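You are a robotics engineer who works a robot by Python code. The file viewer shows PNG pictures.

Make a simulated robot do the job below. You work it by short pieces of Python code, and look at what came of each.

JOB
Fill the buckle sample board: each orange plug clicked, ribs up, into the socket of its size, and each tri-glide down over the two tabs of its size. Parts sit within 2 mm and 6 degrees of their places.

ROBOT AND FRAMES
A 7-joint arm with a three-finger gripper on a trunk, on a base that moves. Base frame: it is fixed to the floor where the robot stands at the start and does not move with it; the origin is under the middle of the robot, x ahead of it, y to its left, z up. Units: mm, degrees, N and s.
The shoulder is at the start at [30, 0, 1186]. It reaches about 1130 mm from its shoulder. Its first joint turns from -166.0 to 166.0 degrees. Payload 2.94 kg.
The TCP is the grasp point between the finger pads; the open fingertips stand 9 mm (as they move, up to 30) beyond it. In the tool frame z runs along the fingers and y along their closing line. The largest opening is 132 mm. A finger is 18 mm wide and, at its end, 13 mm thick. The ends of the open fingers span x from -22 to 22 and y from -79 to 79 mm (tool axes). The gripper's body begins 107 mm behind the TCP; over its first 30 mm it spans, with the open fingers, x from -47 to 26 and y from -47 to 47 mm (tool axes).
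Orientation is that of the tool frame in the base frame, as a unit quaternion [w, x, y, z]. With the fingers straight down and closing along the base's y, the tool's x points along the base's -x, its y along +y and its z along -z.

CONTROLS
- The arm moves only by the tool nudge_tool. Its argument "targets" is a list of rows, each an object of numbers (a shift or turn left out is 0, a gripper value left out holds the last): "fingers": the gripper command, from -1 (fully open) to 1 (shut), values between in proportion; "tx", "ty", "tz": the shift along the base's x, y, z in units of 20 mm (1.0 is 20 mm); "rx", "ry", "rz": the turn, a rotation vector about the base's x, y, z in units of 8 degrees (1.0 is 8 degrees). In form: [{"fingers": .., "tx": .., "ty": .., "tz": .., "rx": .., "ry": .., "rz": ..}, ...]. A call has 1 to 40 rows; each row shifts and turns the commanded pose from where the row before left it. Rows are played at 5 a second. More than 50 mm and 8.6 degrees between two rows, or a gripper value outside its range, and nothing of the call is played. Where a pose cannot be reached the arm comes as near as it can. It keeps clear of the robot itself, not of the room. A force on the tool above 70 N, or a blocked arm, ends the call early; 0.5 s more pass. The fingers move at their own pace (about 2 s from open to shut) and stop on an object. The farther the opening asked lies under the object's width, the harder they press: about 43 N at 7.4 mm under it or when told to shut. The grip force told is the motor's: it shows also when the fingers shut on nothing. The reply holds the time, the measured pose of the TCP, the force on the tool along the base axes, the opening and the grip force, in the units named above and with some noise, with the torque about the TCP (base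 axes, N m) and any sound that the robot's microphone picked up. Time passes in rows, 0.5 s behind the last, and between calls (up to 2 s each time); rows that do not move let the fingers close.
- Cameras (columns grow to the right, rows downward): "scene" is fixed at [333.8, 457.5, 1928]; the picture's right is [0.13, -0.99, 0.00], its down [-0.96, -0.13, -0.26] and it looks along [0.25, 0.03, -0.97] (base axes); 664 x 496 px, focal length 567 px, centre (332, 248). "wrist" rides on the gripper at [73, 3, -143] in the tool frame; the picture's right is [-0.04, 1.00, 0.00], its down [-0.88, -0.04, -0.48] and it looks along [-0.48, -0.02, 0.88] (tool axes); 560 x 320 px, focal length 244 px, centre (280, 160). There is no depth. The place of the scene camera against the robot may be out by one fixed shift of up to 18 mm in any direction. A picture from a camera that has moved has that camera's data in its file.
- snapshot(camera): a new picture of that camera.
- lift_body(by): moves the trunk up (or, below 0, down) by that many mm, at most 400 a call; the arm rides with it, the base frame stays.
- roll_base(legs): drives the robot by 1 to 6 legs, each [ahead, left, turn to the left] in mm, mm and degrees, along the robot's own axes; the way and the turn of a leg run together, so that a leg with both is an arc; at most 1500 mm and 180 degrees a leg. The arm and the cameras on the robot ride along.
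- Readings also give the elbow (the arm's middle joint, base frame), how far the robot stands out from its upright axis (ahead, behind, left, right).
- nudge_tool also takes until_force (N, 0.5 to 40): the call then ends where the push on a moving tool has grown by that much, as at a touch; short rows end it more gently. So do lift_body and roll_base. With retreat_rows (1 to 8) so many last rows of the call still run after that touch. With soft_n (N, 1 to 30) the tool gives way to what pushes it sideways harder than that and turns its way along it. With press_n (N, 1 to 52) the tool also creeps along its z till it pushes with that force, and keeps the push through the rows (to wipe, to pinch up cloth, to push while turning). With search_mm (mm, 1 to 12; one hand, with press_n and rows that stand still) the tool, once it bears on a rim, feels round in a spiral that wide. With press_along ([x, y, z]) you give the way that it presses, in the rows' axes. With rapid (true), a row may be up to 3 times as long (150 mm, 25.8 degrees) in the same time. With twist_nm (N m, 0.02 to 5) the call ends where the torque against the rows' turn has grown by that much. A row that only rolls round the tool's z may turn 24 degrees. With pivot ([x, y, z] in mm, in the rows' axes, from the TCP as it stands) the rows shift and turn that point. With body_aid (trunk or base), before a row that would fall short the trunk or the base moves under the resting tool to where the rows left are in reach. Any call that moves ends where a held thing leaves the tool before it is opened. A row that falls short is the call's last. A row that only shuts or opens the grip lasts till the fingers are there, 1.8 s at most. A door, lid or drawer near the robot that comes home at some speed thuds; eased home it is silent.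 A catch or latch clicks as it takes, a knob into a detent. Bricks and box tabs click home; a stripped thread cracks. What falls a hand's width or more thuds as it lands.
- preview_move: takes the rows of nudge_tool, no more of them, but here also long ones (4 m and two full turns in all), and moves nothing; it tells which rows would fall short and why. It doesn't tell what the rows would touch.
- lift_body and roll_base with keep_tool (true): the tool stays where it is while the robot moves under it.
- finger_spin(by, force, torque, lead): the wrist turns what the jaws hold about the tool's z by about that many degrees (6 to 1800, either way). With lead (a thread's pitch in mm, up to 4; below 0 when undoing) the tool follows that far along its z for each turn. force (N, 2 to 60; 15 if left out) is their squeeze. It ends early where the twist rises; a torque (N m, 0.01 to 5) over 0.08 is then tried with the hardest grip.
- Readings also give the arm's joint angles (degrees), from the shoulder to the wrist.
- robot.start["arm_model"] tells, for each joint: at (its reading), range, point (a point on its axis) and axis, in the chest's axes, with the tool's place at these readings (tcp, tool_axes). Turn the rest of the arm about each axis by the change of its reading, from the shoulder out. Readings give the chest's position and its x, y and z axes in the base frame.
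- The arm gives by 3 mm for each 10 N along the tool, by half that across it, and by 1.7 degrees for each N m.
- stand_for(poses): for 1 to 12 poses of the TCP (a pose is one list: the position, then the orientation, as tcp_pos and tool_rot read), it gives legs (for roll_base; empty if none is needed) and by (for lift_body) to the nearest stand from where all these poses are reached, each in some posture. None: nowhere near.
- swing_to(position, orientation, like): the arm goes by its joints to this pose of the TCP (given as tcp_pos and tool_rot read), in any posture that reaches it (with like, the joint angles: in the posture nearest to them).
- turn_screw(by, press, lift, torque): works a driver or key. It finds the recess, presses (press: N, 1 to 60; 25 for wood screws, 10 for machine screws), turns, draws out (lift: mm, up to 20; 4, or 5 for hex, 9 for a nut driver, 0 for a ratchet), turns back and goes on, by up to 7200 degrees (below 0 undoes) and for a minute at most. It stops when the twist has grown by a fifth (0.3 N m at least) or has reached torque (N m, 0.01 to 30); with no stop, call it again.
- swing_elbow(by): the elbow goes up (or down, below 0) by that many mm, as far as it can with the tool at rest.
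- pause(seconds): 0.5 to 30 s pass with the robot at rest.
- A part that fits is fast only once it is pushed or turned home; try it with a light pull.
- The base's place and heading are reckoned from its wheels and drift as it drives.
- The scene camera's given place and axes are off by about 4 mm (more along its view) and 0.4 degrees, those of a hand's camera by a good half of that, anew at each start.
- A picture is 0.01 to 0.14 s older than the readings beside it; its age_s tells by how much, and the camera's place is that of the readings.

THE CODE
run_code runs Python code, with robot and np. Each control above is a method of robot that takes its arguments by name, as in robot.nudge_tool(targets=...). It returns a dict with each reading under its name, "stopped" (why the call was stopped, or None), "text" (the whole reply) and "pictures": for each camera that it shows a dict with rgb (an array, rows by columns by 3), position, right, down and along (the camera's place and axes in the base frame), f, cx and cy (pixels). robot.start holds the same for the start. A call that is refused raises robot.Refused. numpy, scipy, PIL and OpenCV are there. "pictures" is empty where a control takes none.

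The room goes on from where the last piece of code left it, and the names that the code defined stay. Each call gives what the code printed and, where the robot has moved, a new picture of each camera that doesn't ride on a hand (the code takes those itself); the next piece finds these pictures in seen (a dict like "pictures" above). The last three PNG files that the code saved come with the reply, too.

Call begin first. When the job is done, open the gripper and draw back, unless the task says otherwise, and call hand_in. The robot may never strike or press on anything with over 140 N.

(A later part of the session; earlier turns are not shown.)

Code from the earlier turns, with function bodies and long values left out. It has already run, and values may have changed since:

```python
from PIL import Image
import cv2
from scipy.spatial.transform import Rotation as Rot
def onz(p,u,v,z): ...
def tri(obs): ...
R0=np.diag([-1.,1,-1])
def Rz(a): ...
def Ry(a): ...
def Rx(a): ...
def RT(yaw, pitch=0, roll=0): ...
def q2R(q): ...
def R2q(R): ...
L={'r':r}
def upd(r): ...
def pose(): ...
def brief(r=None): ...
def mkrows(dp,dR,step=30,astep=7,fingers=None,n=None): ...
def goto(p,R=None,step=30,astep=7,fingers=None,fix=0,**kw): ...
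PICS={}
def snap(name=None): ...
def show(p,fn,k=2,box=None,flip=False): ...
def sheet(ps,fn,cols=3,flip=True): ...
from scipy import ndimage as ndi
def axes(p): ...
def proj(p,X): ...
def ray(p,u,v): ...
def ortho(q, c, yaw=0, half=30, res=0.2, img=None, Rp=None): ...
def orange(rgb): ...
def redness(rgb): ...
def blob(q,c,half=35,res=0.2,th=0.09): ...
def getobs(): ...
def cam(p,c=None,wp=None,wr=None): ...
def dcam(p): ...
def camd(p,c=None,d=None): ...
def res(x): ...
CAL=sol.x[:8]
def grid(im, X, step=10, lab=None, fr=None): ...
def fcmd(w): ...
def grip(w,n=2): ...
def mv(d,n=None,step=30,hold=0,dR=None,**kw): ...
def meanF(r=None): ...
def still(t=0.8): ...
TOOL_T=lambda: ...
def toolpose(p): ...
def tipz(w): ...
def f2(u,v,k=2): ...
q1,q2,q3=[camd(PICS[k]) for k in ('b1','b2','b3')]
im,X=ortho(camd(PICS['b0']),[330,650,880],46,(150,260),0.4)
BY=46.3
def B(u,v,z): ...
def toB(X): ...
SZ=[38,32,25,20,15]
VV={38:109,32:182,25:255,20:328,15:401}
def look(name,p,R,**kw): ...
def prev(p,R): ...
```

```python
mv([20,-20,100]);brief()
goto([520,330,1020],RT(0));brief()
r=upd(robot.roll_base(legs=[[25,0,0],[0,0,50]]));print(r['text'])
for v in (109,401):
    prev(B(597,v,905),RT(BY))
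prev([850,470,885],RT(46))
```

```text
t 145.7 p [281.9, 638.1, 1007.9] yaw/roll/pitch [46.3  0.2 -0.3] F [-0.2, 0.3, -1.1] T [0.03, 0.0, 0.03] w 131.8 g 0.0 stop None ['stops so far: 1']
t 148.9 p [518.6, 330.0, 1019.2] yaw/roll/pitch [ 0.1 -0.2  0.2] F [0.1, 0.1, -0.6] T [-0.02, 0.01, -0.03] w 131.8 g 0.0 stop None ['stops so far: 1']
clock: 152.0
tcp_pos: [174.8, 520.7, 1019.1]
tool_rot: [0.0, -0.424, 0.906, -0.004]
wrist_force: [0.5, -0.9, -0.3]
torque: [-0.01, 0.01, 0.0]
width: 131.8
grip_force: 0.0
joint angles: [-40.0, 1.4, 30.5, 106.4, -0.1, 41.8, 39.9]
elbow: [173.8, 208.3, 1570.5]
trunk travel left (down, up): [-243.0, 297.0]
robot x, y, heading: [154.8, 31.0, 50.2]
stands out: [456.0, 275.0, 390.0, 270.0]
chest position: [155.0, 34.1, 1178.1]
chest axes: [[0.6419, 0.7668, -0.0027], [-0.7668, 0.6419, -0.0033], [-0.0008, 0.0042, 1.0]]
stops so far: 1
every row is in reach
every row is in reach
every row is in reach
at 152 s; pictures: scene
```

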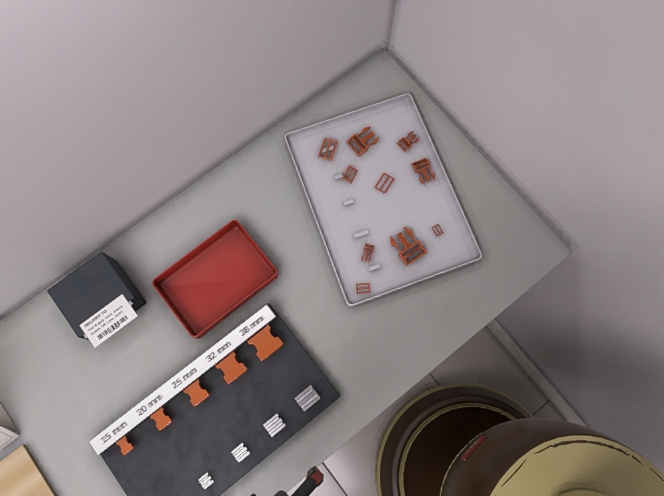

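```python
def brief(r=None):
    r=r or L['r']
    R=q2R(r['tool_rot']); e=Rot.from_matrix(R@R0).as_euler('ZXY',degrees=True)
    ex=[l for l in r['text'].split('\n') if not l.startswith(('clock','tcp_pos','tool_rot','wrist_force','torque','width','grip_force','joint','elbow','trunk','robot x','stands','chest','stops so'))]
    print('t',r['clock'],'p',r['tcp_pos'],'B',toB(r['tcp_pos']).round(1),'ypr',e.round(1),'F',r['wrist_force'],'T',r['torque'],'w',r['width'],'g',r['grip_force'],ex if ex else '')
goto(B(660,109,950),RT(BY))
for n in SZ:
    look('A%d'%n,B(655,VV[n],905),RT(BY));brief()
goto(B(680,401,930),RT(BY))
for n in SZ[::-1]:
    look('B%d'%n,B(760,VV[n],920),RT(BY));brief()
goto(B(760,109,945),RT(BY,-40))
for n in SZ:
    look('C%d'%n,B(745,VV[n],925),RT(BY,-40));brief()
sheet([PICS[a+'%d'%n] for n in SZ for a in 'ABC'],'a.png',3)
```

```text
t 155.6 p [374.4, 550.3, 905.6] B [656.5 109.5 905.6] ypr [46.1  0.4  0.1] F [-0.9, -0.1, -0.1] T [-0.01, 0.0, 0.0] w 131.8 g 0.1 ['mean force: [0.32, 0.16, -0.01]']
t 157.2 p [320.6, 598.2, 905.6] B [654.  181.5 905.6] ypr [45.9 -0.2 -0.1] F [-0.1, 1.0, 0.0] T [-0.02, -0.02, -0.02] w 131.8 g 0.1 ['mean force: [0.13, 0.0, 0.17]']
t 158.7 p [268.4, 649.5, 904.6] B [655.  254.7 904.6] ypr [46.5 -0.1  0. ] F [0.3, 0.5, 0.3] T [0.0, -0.01, 0.01] w 131.8 g 0.1 ['mean force: [0.3, 0.17, -0.25]']
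t 160.2 p [215.5, 700.6, 904.2] B [655.4 328.2 904.2] ypr [46.5 -0.2  0.1] F [0.6, 0.8, -0.3] T [0.03, 0.03, 0.02] w 131.8 g 0.1 ['mean force: [0.1, -0.13, -0.2]']
t 161.7 p [162.4, 750.8, 905.0] B [655.  401.3 905. ] ypr [46.4  0.1 -0.2] F [0.1, 0.4, -0.3] T [-0.01, -0.01, -0.04] w 131.8 g 0.1 ['mean force: [0.13, -0.22, 0.38]']
t 164.1 p [235.9, 827.3, 919.2] B [761.1 401.  919.2] ypr [46.4 -0.1  0.2] F [-0.2, 0.5, 0.6] T [0.0, -0.02, -0.04] w 131.8 g 0.1 ['mean force: [0.06, -0.06, -0.08]']
t 165.7 p [286.2, 777.0, 921.8] B [759.5 329.9 921.8] ypr [46.4  0.3 -0.1] F [-0.1, 0.3, 0.2] T [-0.02, 0.04, 0.0] w 131.8 g 0.1 ['mean force: [0.15, 0.08, 0.19]']
t 167.3 p [342.0, 724.7, 920.1] B [760.2 253.4 920.1] ypr [46.1  0.2  0.1] F [-0.5, -1.0, 0.1] T [-0.02, 0.03, 0.01] w 131.8 g 0.1 ['mean force: [-0.25, 0.04, 0.58]']
t 169.1 p [393.1, 676.1, 920.6] B [760.4 182.9 920.6] ypr [46.4 -0.2 -0.1] F [0.0, 1.0, 0.0] T [0.0, -0.03, 0.0] w 131.8 g 0.0 ['mean force: [-0.13, -0.16, 0.23]']
t 170.6 p [444.6, 624.0, 919.7] B [758.3 109.7 919.7] ypr [46.4 -0.1  0.2] F [1.3, 0.1, -0.1] T [0.0, -0.02, 0.0] w 131.8 g 0.0 ['mean force: [0.25, 0.29, -0.07]']
t 173.5 p [436.2, 613.9, 924.0] B [745.2 108.8 924. ] ypr [ 46.   -0.1 -40. ] F [0.3, 0.5, 0.2] T [0.02, -0.03, -0.01] w 131.8 g 0.0 ['mean force: [-0.09, 0.24, -0.1]']
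t 175.1 p [381.8, 665.1, 924.2] B [744.6 183.5 924.2] ypr [ 46.6   0.  -39.9] F [0.9, -0.1, -0.5] T [0.01, -0.04, 0.01] w 131.8 g 0.0 ['mean force: [-0.46, 0.05, 0.1]']
t 176.6 p [332.1, 714.6, 924.8] B [746.1 253.6 924.8] ypr [ 46.4  -0.  -40.2] F [0.4, 1.1, 0.1] T [-0.03, -0.01, -0.01] w 131.8 g 0.2 ['mean force: [0.66, 0.21, 0.25]']
t 178.2 p [276.7, 764.7, 924.4] B [744.  328.3 924.4] ypr [ 46.3  -0.1 -40. ] F [-0.5, -0.9, -0.1] T [-0.01, 0.02, 0.0] w 131.8 g 0.0 ['mean force: [-0.4, 0.01, -0.05]']
t 179.8 p [225.0, 817.1, 924.2] B [746.2 401.9 924.2] ypr [ 46.2  -0.2 -40. ] F [-0.2, -0.2, -0.4] T [-0.02, 0.0, 0.01] w 131.8 g 0.1 ['mean force: [-0.14, -0.06, -0.08]']
at 180 s; pictures: scene, a.png
```

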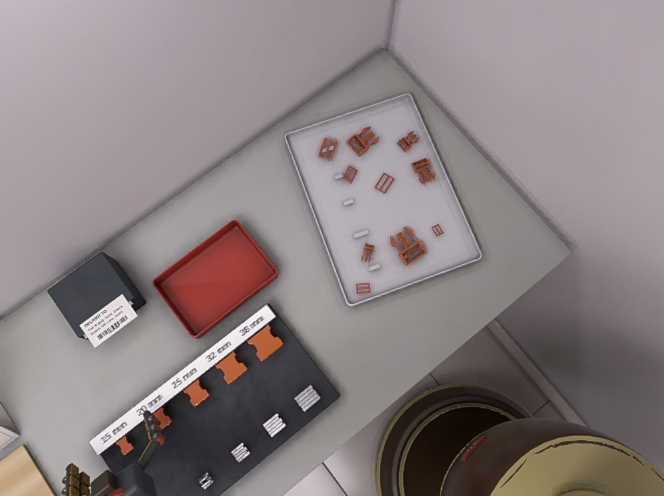

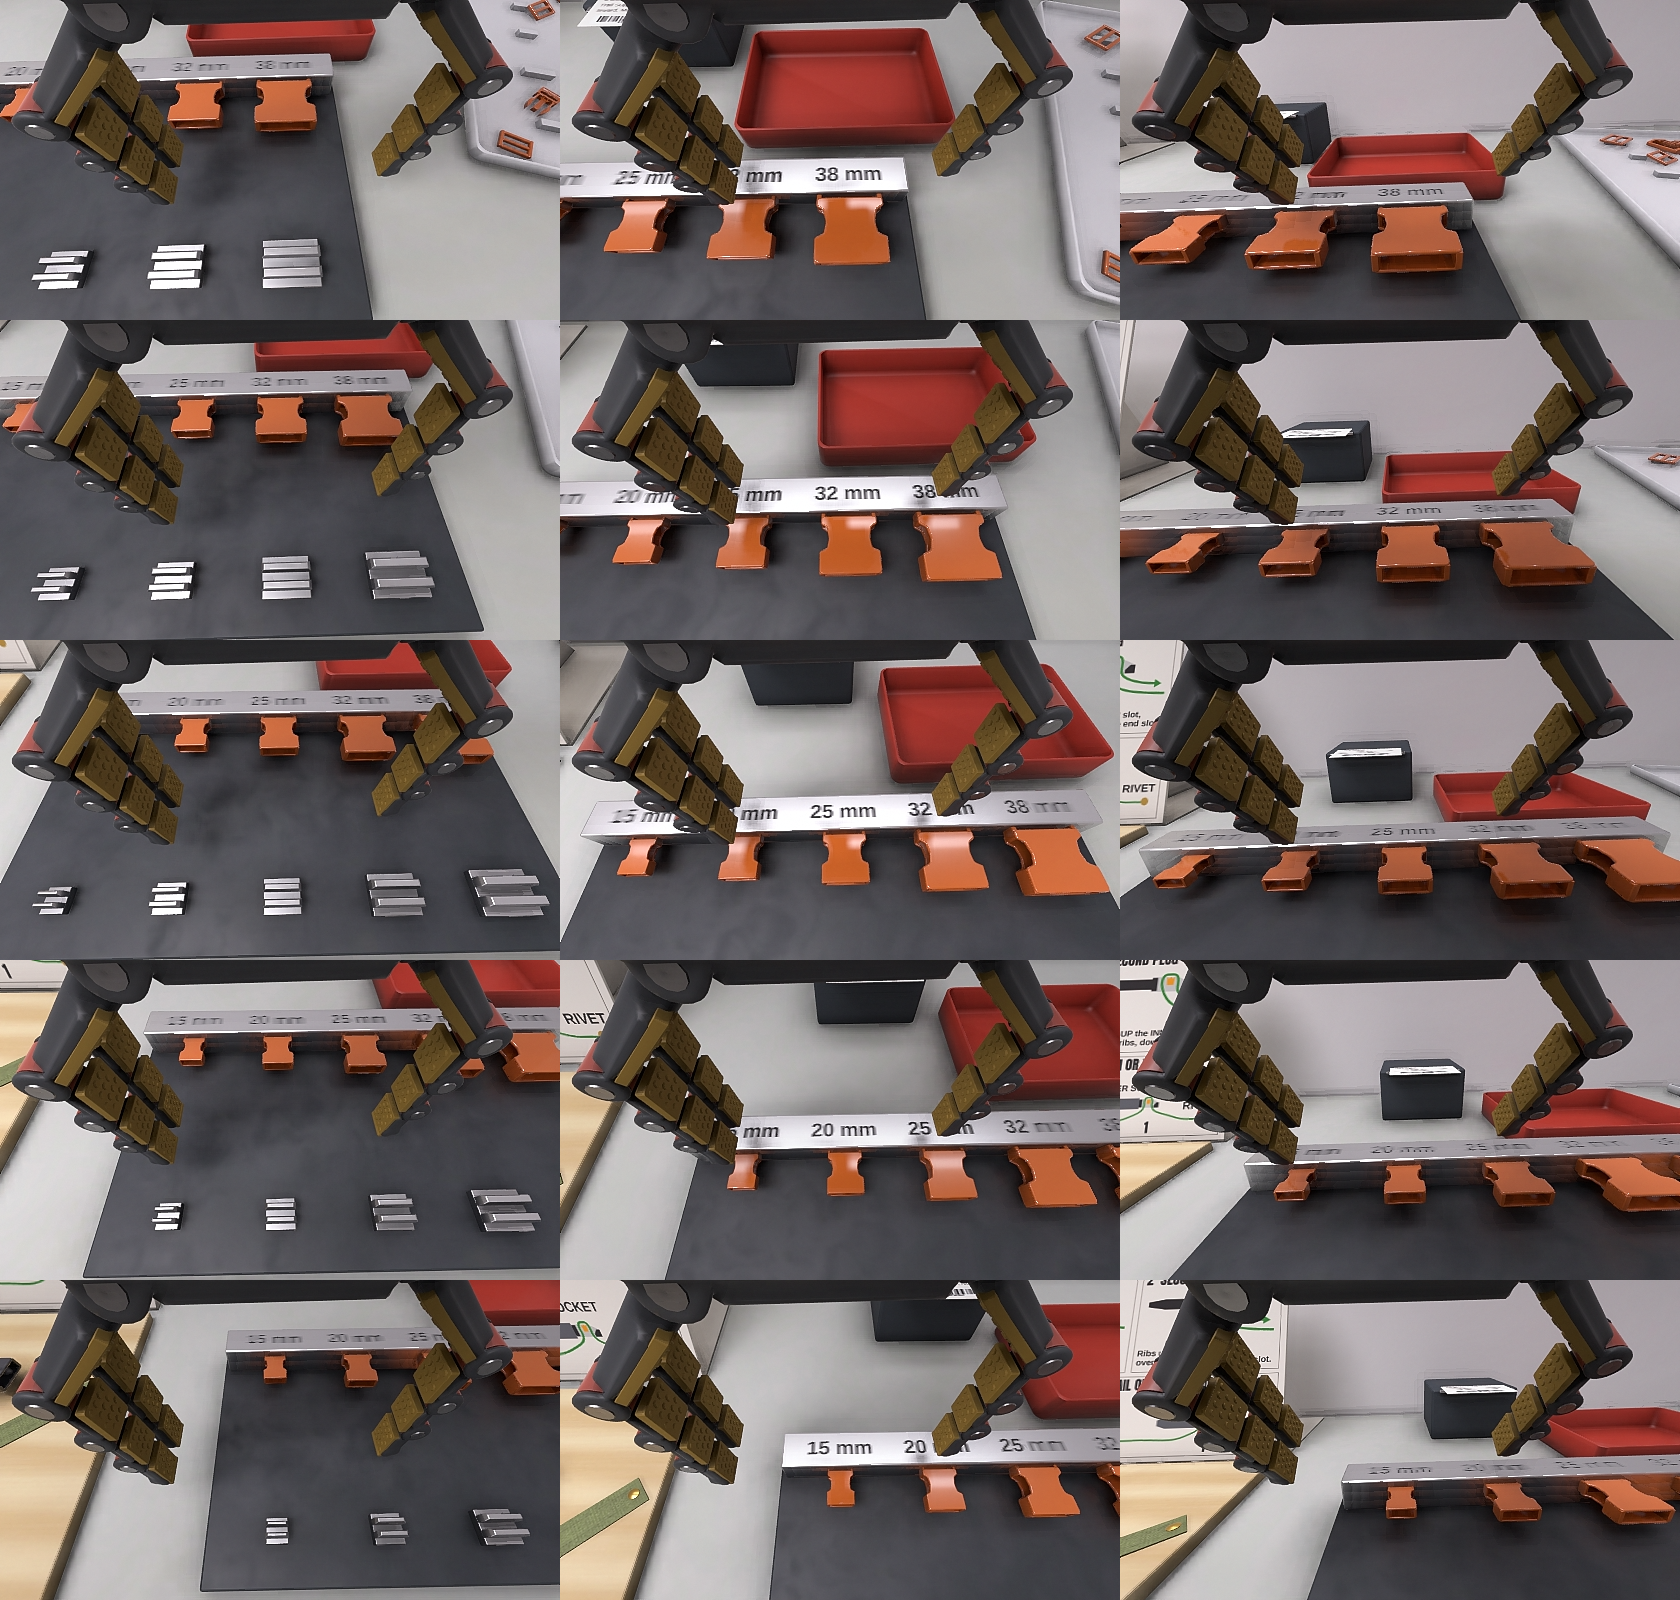

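```python
goto(B(650,401,940),RT(BY,-30))
for n in SZ[::-1]:
    look('D%d'%n,B(635,VV[n],915),RT(BY,-30))
goto(B(600,130,950),RT(BY,0))
goto(B(597,150,940),RT(BY+90,-35))
for n in [38,25,15]:
    look('E%d'%n,B(597,VV[n]+40,918),RT(BY+90,-35));brief()
def crop(p,X,half=(40,25),k=6):
    q=camd(p);u,v=np.round(proj(q,X)).astype(int)
    im=np.array(Image.fromarray(p['rgb']).crop((u-half[0],v-half[1],u+half[0],v+half[1])))
    return cv2.resize(im[::-1,::-1],None,fx=k,fy=k,interpolation=cv2.INTER_CUBIC)
def tile(ims,fn,cols=3):
    h=max(i.shape[0] for i in ims);w=max(i.shape[1] for i in ims)
    ims=[np.pad(i,((0,h-i.shape[0]+2),(0,w-i.shape[1]+2),(0,0))) for i in ims]
    while len(ims)%cols: ims.append(np.zeros_like(ims[0]))
    Image.fromarray(np.vstack([np.hstack(ims[i:i+cols]) for i in range(0,len(ims),cols)])).save(fn)
tile([crop(PICS['E%d'%n],B(597,VV[n],878),(50,40)) for n in [38,25,15]]+[crop(PICS['D%d'%n],B(597,VV[n],878),(50,40)) for n in [38,25,15]],'a.png')
tile([crop(PICS['C%d'%n],B(720,VV[n],880),(55,40)) for n in SZ],'b.png')
```

```text
t 195.0 p [304.7, 534.1, 916.7] B [596.6 148.7 916.7] ypr [136.4   0.2 -34.6] F [-0.3, -0.7, 0.4] T [-0.01, -0.01, 0.01] w 131.8 g 0.1 ['mean force: [-0.24, -0.29, 0.08]']
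t 197.1 p [199.3, 636.6, 919.2] B [597.9 295.7 919.2] ypr [136.3  -0.2 -35.1] F [0.5, 0.1, -0.3] T [0.02, 0.03, -0.02] w 131.8 g 0.1 ['mean force: [-0.1, -0.02, 0.32]']
t 199.2 p [93.3, 735.9, 917.3] B [596.5 441.  917.3] ypr [136.4  -0.2 -34.9] F [1.1, 0.3, -0.2] T [0.0, 0.02, 0.0] w 131.8 g 0.1 ['mean force: [0.36, 0.32, -0.21]']
at 199 s; pictures: scene, a.png, b.png
```

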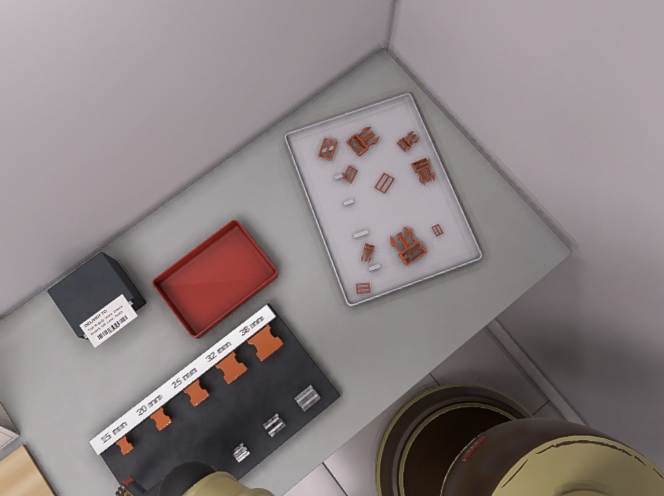

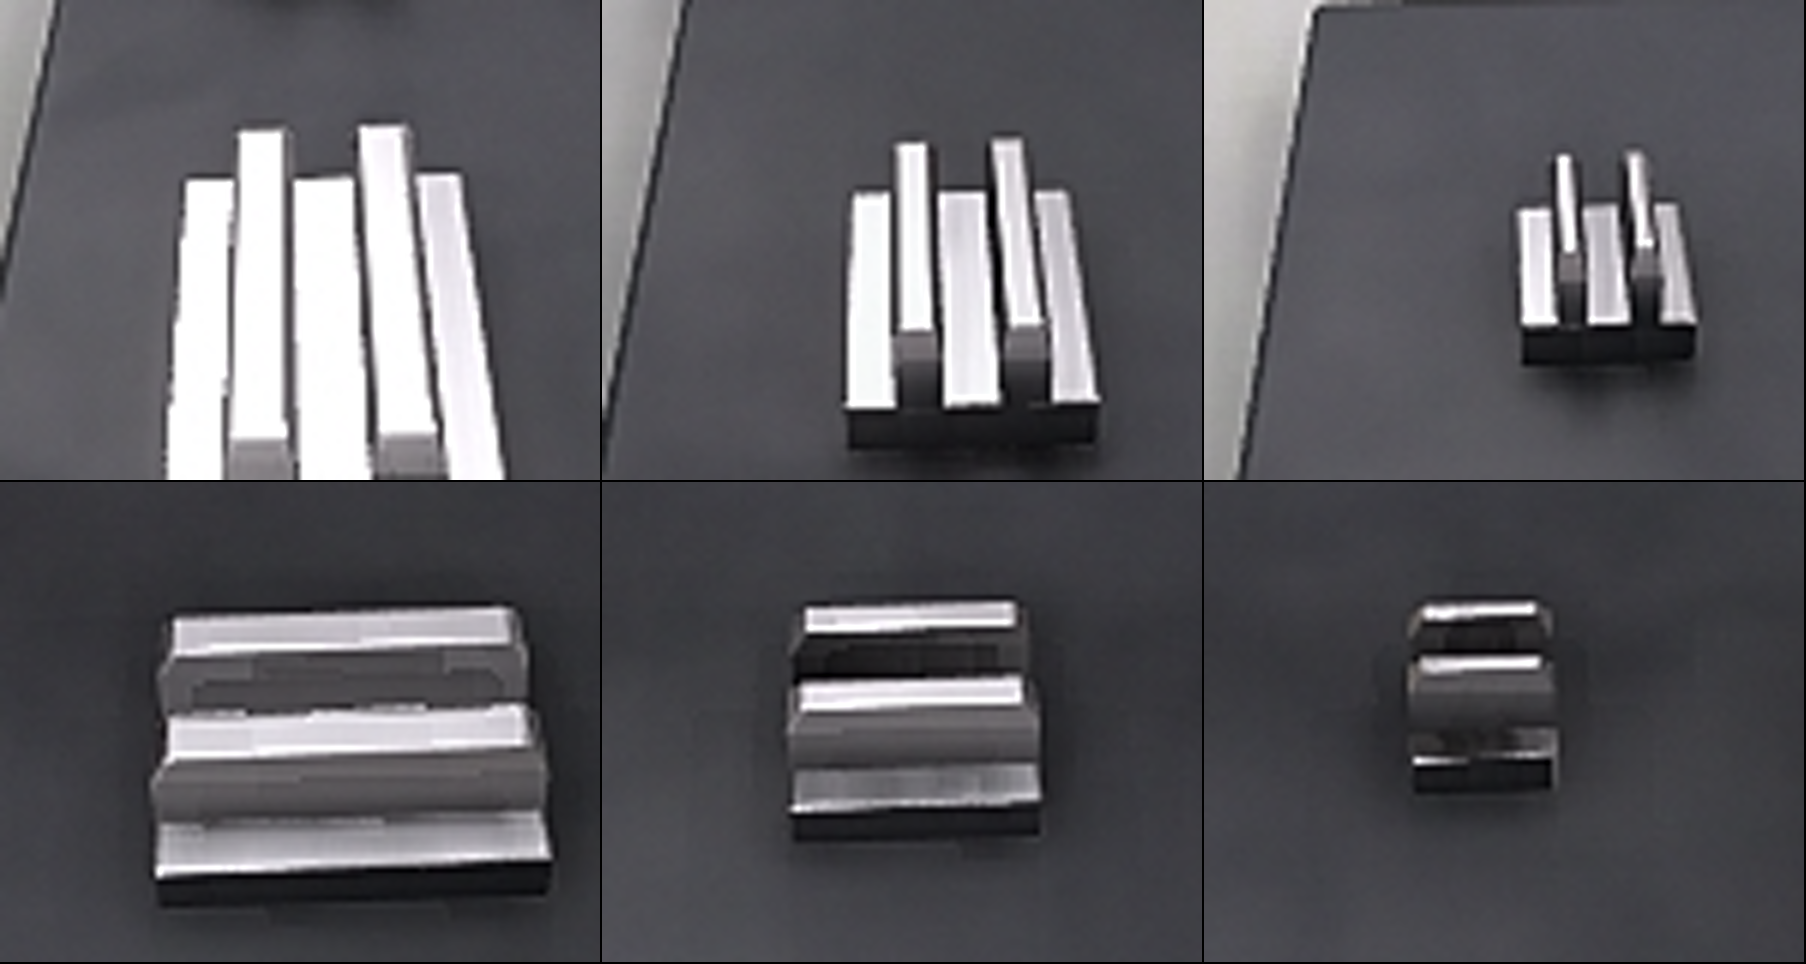

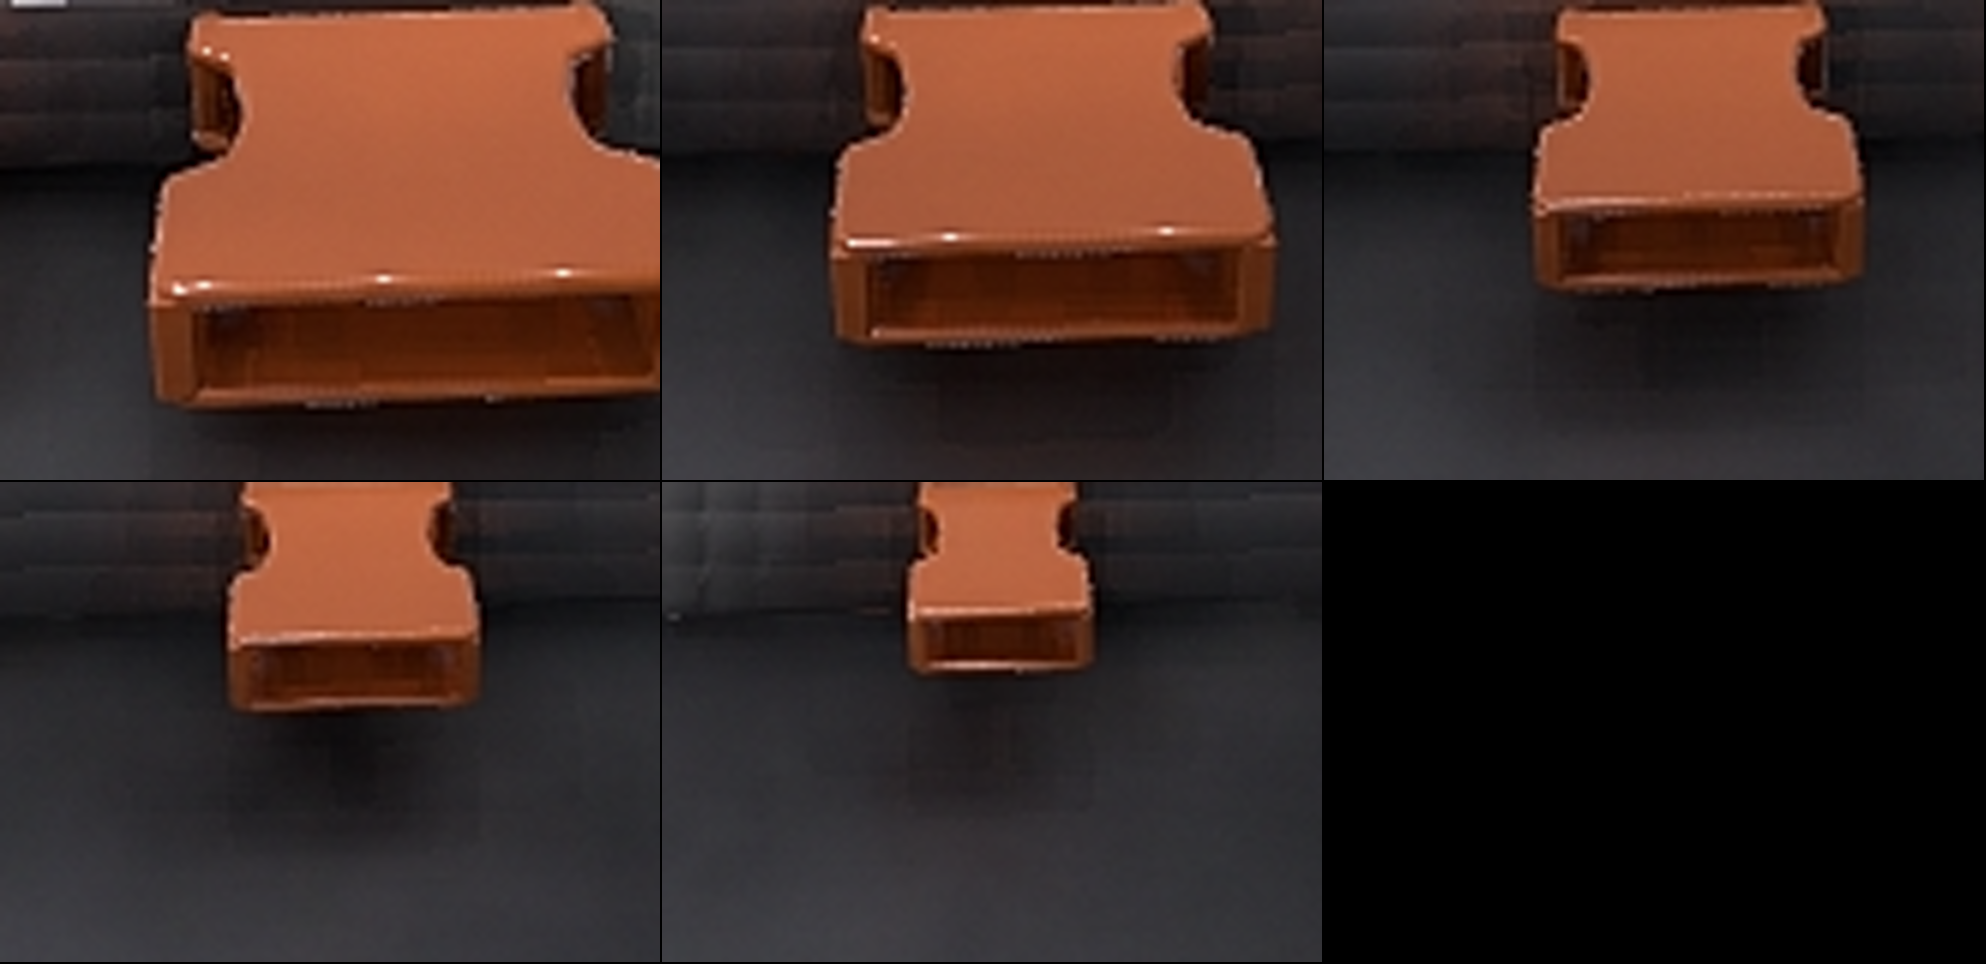

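```python
goto(B(600,380,980),RT(BY+60,0))
FR=(np.zeros(3),BY)
def og(p,c,yaw=None,half=25,res=0.1,step=5,lab=None,fr=FR):
    im,X=ortho(camd(p),c,fr[1] if yaw is None else yaw,half,res)
    return grid(im,X,step,lab,fr)
tile([og(PICS['A%d'%n],B(597,VV[n]+4,884),half=(20,28),lab='A%d'%n) for n in SZ]+[og(PICS['E%d'%n],B(597,VV[n]+4,884),half=(20,28),lab='E%d'%n) for n in [38,25,15]]+[og(PICS['D25'],B(597,VV[25]+4,884),half=(20,28),lab='D25')],'a.png')
tile([og(PICS[a+'%d'%n],B(725,VV[n]+4,{38:888,25:886,15:884}[n]),half=(32,32),lab=a+'%d'%n) for a in 'BC' for n in [38,25,15]],'b.png')
```

```text
at 202 s; pictures: scene, a.png, b.png
```

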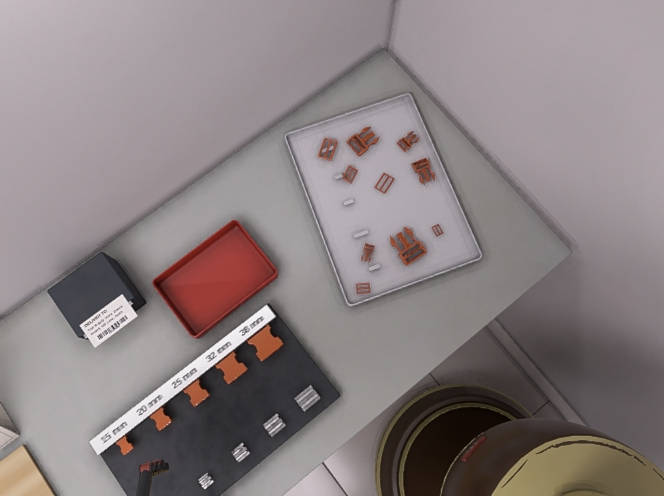

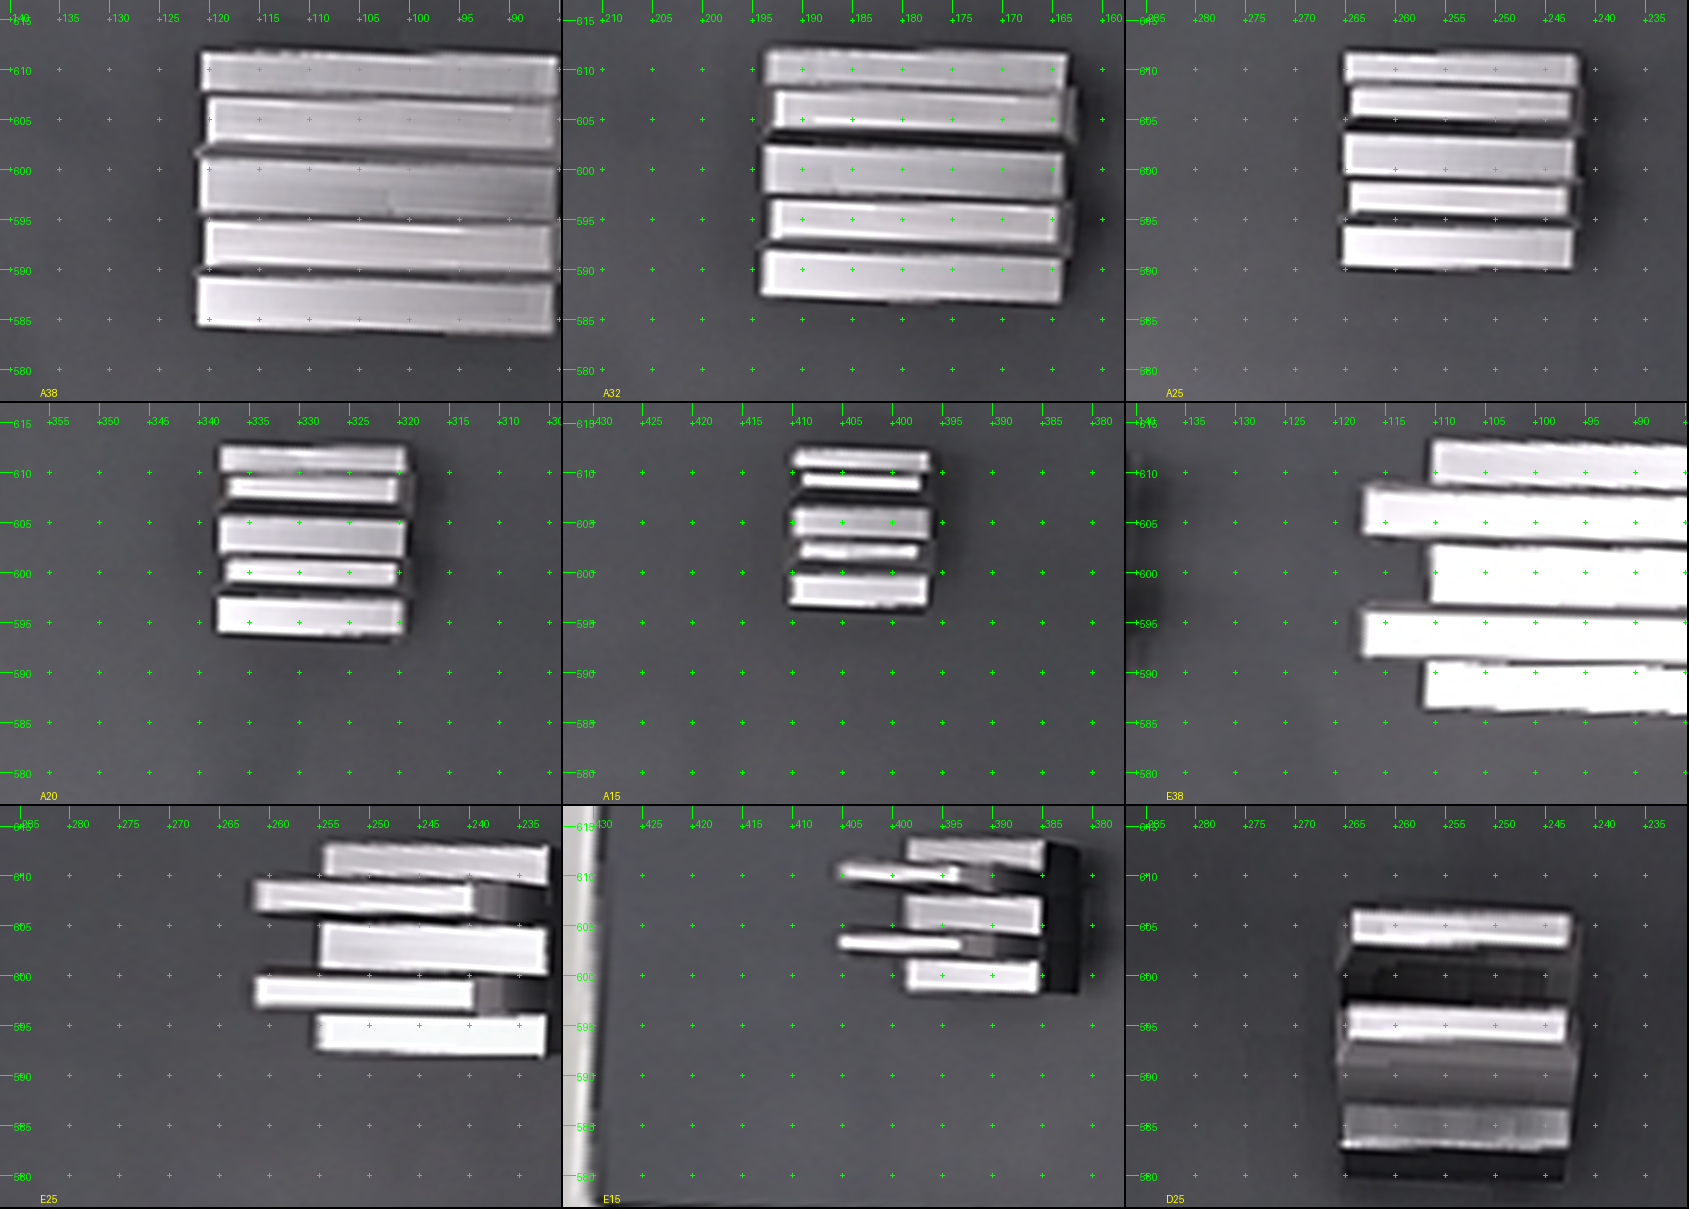

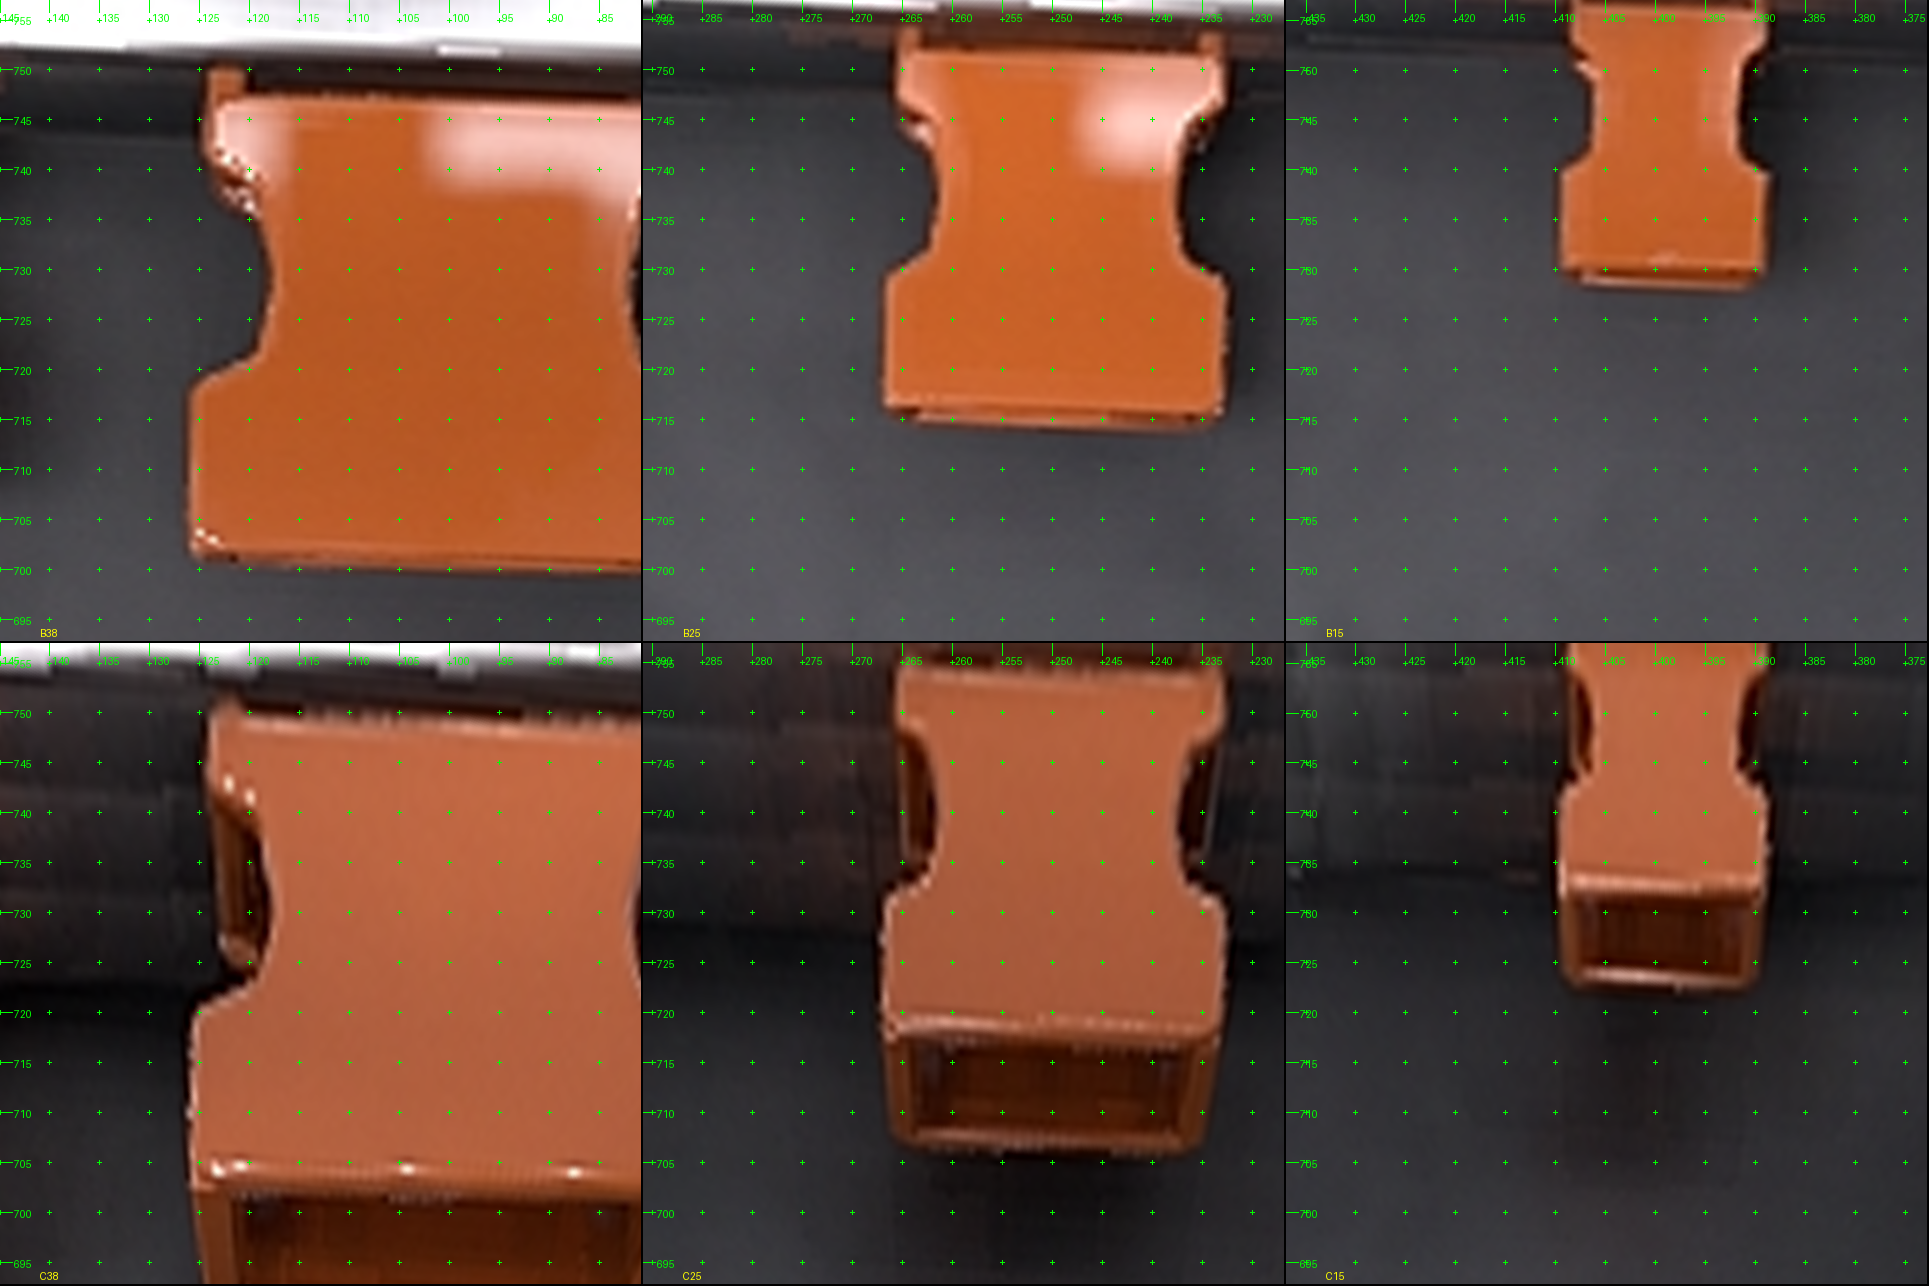

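```python
old=lambda u,v: (Rz(46.3)@np.array([u,v,0]))
BY=45.05;FR=(np.zeros(3),BY)
print([toB(old(*a))[:2].round(1) for a in [(598.3,103),(600,178.5),(601.6,253.5),(604,328.5),(605.6,403),(701.5,100),(716,250),(729.5,399.3)]])
stack=np.array([PICS[k]['rgb'] for k in PICS if k[0] in 'cABCDE'],np.float32)
med=np.median(stack,0);sc=stack.mean(-1)
dev=np.percentile(np.abs(sc-np.median(sc,0)),70,axis=0)
fm=(np.percentile(sc,85,axis=0)<118)|(dev<6)&(np.median(sc,0)<130)
fm=ndi.binary_fill_holes(ndi.binary_closing(ndi.binary_opening(fm,iterations=1),iterations=3))
lab,n_=ndi.label(fm);fm=np.isin(lab,[i for i in range(1,n_+1) if (lab==i).sum()>1500])
FM132=ndi.binary_dilation(fm,iterations=4)
o=PICS['c0']['rgb'].copy();o[FM132,1]=200;Image.fromarray(o).save('a.png')
def chan(p,kind):
    k='ch_'+kind
    if k not in p:
        f=p['rgb'].astype(np.float32)
        p[k]={'lum':f.mean(-1),'red':f[...,0],'rb':f[...,0]-f[...,2],'rg':f[...,0]-f[...,1],'blue':-f[...,2],'rn':255*(f[...,0]-f[...,1])/(f[...,0]+f[...,1]+20)}[kind]
    return p[k]
def rect(c,hu,hv,z=None):
    # segments (A,B,inside)
    c=np.array(c,float);P=[c+[a*hu,b*hv,0] for a,b in [(1,1),(1,-1),(-1,-1),(-1,1)]]
    return [(P[i],P[(i+1)%4],c) for i in range(4)]
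def measure(p,q,segs,kind,search=2.0,mask=None,ming=8,trim=0.12,sp=1.5):
    img=chan(p,kind);out=[]
    s=np.arange(-search-1,search+1.01,0.125)
    for j,(A,Bb,C) in enumerate(segs):
        if (A-q['position'])@q['along']<20: continue
        a,b,c=proj(q,np.array([A,Bb,C]));l=np.linalg.norm(b-a)
        if l<1: continue
        nrm=np.array([-(b-a)[1],(b-a)[0]])/l
        if (c-a)@nrm<0: nrm=-nrm
        tr=min(0.45,max(trim,0.8/l));N=int(min(12,max(1,l*(1-2*tr)/sp)))
        ts=np.linspace(tr,1-tr,N) if N>1 else [0.5]
        for t in ts:
            x=a+(b-a)*t
            if not(4<x[0]<555 and 3<x[1]<316): continue
            if mask is not None and mask[int(x[1]+.5),int(x[0]+.5)]: continue
            pts=(x+s[:,None]*nrm).astype(np.float32)
            pr=ndi.map_coordinates(img,[pts[:,1],pts[:,0]],order=1)
            g=ndi.gaussian_filter1d(pr,3.5,order=1)*8
            ok=np.abs(s)<=search
            i=np.argmax(np.where(ok,g*np.exp(-0.25*(s/search)**2),-1e9))
            if g[i]<ming or not ok[i-1] or not ok[i+1]: continue
            w=np.clip(g[max(0,i-8):i+9]-0.5*g[i],0,None);off=(w*s[max(0,i-8):i+9]).sum()/w.sum()
            out.append((j,x[0]+off*nrm[0],x[1]+off*nrm[1],1/np.sqrt(max(1,len(ts)/4))))
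    return np.array(out).reshape(-1,4)
def edgeres(q,segs,ob):
    if len(ob)==0: return np.zeros(0)
    S=np.array(segs)[ob[:,0].astype(int)]
    a=proj(q,S[:,0]);b=proj(q,S[:,1]);c=proj(q,S[:,2]);d=b-a;nrm=np.stack([-d[:,1],d[:,0]],1)/np.linalg.norm(d,axis=1)[:,None]
    nrm*=np.sign(((c-a)*nrm).sum(1))[:,None]
    return ((ob[:,1:3]-a)*nrm).sum(1)*ob[:,3]
def overlay(p,segs,X,half=(45,35),k=8,obs=None,q=None,col=(0,255,0)):
    q=q or camd(p);u,v=np.round(proj(q,X)).astype(int)
    im=np.array(Image.fromarray(p['rgb']).crop((u-half[0],v-half[1],u+half[0],v+half[1])))
    im=cv2.resize(im,None,fx=k,fy=k,interpolation=cv2.INTER_CUBIC)
    T=lambda x: tuple(int(round(t*16)) for t in ((np.array(x)-[u-half[0],v-half[1]]+.5)*k-.5))
    for s_ in segs:
        cv2.line(im,T(proj(q,s_[0])),T(proj(q,s_[1])),col,1,cv2.LINE_AA,4)
    if obs is not None:
        for o in obs: cv2.circle(im,T(o[1:3]),24,(0,120,255),-1,cv2.LINE_AA,4)
    return im[::-1,::-1].copy()
```

```text
[array([595.9, 116. ]), array([596. , 191.5]), array([595.9, 266.6]), array([596.7, 341.6]), array([596.7, 416.1]), array([699.2, 115.3]), array([710.4, 265.6]), array([720.6, 415.1])]
at 202 s; pictures: a.png
```

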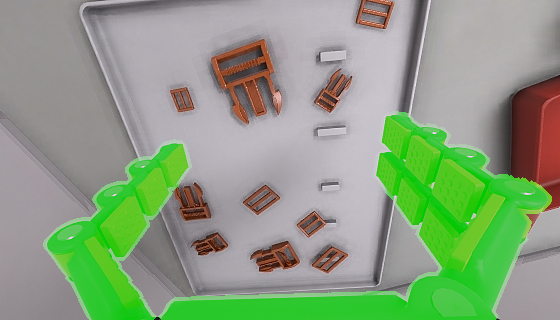

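```python
MB=dict(yaw=45.05,ut=596.2,v0=115.9,pitch=75.0,zp=874.0)
for n,a,w,l,Lp,Wp,us,ws,zt,zb in zip(SZ,[12.2,11,9.6,8.3,7.0],[2.35,1.95,1.6,1.25,0.8],[17.3,14.3,10.9,8.4,5.9],[18.6,15.6,12.2,9.7,7.1],[14.4,12.9,11.2,9.8,8.3],[699.2,704.5,710.4,715.3,720.6],[26,21.9,17.2,13.8,10.4],[890.3,889.5,888.5,887.7,887],[876,876.7,877.6,878.3,879]):
    MB.update({'a%d'%n:a,'w%d'%n:w,'l%d'%n:l,'L%d'%n:Lp,'W%d'%n:Wp,'zt%d'%n:881.5,'us%d'%n:us,'ws%d'%n:ws,'st%d'%n:zt,'sb%d'%n:zb,'dv%d'%n:0.,'sv%d'%n:0.,'du%d'%n:0.})
PIV=B(650,265,0)
def Bw(m,X):  # model frame -> world (turn about the board's middle)
    return (np.asarray(X)-toB(PIV))@Rz(m['yaw']).T+PIV
def vc(m,n): return m['v0']+m['pitch']*SZ.index(n)
def tabsegs(m,n):
    v=vc(m,n)+m['dv%d'%n];u=m['ut']+m['du%d'%n];S=[]
    for sg in (1,-1): S+=rect([u+sg*m['a%d'%n]/2,v,m['zt%d'%n]],m['w%d'%n],m['l%d'%n])
    r_=rect([u,v,m['zp']],m['W%d'%n],m['L%d'%n]);S+=[r_[0],r_[2]]
    W=m['W%d'%n]
    for sg in (1,-1):
        r_=rect([u+sg*(W-1.6),v,m['zp']],1.6,m['L%d'%n]);S+=[r_[1],r_[3]]
    return Bw(m,np.array(S))
def socksegs(m,n,q):
    v=vc(m,n)+m['sv%d'%n];u=m['us%d'%n];w=m['ws%d'%n];zt=m['st%d'%n];zb=m['sb%d'%n];Ls={38:15,32:13.5,25:11.5,20:10,15:8.5}[n]
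    c=toB(q['position']);S=[]
    for sg in (1,-1):
        z=zb+.7 if (c[1]-v)*sg>w else zt-.7
        S.append(([u+1,v+sg*w,z],[u+Ls,v+sg*w,z],[u+5,v,z]))
        if c[0]<u-30: S.append(([u+.3,v+sg*w,zt-1],[u+.3,v+sg*w,zb+1],[u,v,(zt+zb)/2]))
    z=zb if c[0]<u else zt
    S.append(([u,v+w-2,z],[u,v-w+2,z],[u+5,v,z]))
    return Bw(m,np.array(S,float))
def socktop(m,n):
    v=vc(m,n)+m['sv%d'%n];u=m['us%d'%n];w=m['ws%d'%n];zt=m['st%d'%n]
    return Bw(m,np.array([([u,v+w-3,zt-.5],[u,v-w+3,zt-.5],[u+5,v,zt])],float))
def boardobs(p,m,search,mask=FM132,tabs=SZ,socks=SZ):
    q=camd(p);O=[]
    for n in SZ:
        c=toB(q['position'])
        if n in tabs and abs(c[1]-vc(m,n))<260:
            O.append(('t',n,measure(p,q,tabsegs(m,n),'lum',search,mask,ming=18)))
        if n in socks and abs(c[1]-vc(m,n))<170:
            O.append(('s',n,measure(p,q,socksegs(m,n,q),'rb',search,mask,ming=10)))
            if c[0]<660: O.append(('m',n,measure(p,q,socktop(m,n),'red',search,mask,ming=8)))
    return [o for o in O if len(o[2])]
def bsegs(m,t,n,q0): return tabsegs(m,n) if t=='t' else socksegs(m,n,q0) if t=='s' else socktop(m,n)
bkeys=[k for k in PICS if k[0] in 'ABCDE']
names=list(MB)
import time
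from scipy.sparse import lil_matrix
def fitboard(search):
    t_=time.time()
    OB={k:boardobs(PICS[k],MB,search) for k in bkeys};Q0={k:camd(PICS[k]) for k in bkeys}
    x0=np.r_[[MB[k] for k in names],np.concatenate([PICS[k].get('d',np.zeros(6)) for k in bkeys]),CAL]
    nm=len(names);nv=6*len(bkeys)
    pri=np.array([0.03 if k[:2] in('dv','sv','du') else 5. for k in names]);pm=np.array([0. if k[:2] in('dv','sv','du') else MB[k] for k in names]);pri[pri<1]=0.3
    def res(x):
        m=dict(zip(names,x[:nm]));D=x[nm:nm+nv].reshape(-1,6);c=x[nm+nv:];R_=[]
        ts={n:tabsegs(m,n) for n in SZ}
        for i,k in enumerate(bkeys):
            q=camd(PICS[k],c,D[i])
            for t,n,ob in OB[k]: R_.append(edgeres(q,ts[n] if t=='t' else bsegs(m,t,n,Q0[k]),ob))
        e=np.concatenate(R_)/0.25
        e=np.sign(e)*np.sqrt(2*np.log1p(e*e/2))
        return np.r_[e,(x[:nm]-pm)/pri,(D[:,:3]/0.4).ravel(),(D[:,3:]/0.04).ravel(),(c-CAL0)/np.array([.07,.11,.14,.5,.5,1,.24,.37])]
    # Gauss-Newton with grouped differences
    x=x0.copy()
    for it in range(4):
        f=res(x);J=np.zeros((len(f),len(x)))
        for j in list(range(nm))+list(range(nm+nv,len(x))):
            y=x.copy();y[j]+=1e-3;J[:,j]=(res(y)-f)/1e-3
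        cnt=[sum(len(o[2]) for o in OB[k]) for k in bkeys];st=np.r_[0,np.cumsum(cnt)];ne=st[-1]
        for a in range(6):
            y=x.copy();y[nm+a:nm+nv:6]+=1e-3;df=(res(y)-f)/1e-3
            for i in range(len(bkeys)):
                J[st[i]:st[i+1],nm+6*i+a]=df[st[i]:st[i+1]]
                row=ne+nm+(3*i+a if a<3 else 3*len(bkeys)+3*i+a-3);J[row,nm+6*i+a]=df[row]
        dx=-np.linalg.solve(J.T@J,J.T@f);s_=1
        while (res(x+s_*dx)**2).sum()>(f**2).sum() and s_>0.05: s_/=2
        x=x+s_*dx
    MB.update(zip(names,x[:nm]))
    for i,k in enumerate(bkeys): PICS[k]['d']=x[nm+6*i:nm+6*i+6]
    print('n',ne,'rms',np.sqrt(np.mean(f[:ne]**2)),'cal',x[nm+nv:].round(2),time.time()-t_)
    return x[nm+nv:]
CAL0=CAL.copy()
for s_ in (2.5,1.5):
    CAL=fitboard(s_)
print({k:round(float(v),2) for k,v in MB.items()})
```

```text
Traceback (most recent call last):
  File "code25", line 81, in <module>
    CAL=fitboard(s_)
  File "code25", line 73, in fitboard
    while (res(x+s_*dx)**2).sum()>(f**2).sum() and s_>0.05: s_/=2
           ~~~^^^^^^^^^
  File "code25", line 56, in res
    for t,n,ob in OB[k]: R_.append(edgeres(q,ts[n] if t=='t' else bsegs(m,t,n,Q0[k]),ob))
                                   ~~~~~~~^^^^^^^^^^^^^^^^^^^^^^^^^^^^^^^^^^^^^^^^^^^^^^
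  File "code24", line 49, in edgeres
    S=np.array(segs)[ob[:,0].astype(int)]
      ~~~~~~~~~~~~~~^^^^^^^^^^^^^^^^^^^^^
IndexError: index 3 is out of bounds for axis 0 with size 3
at 202 s; pictures: none, as the robot has not moved
```

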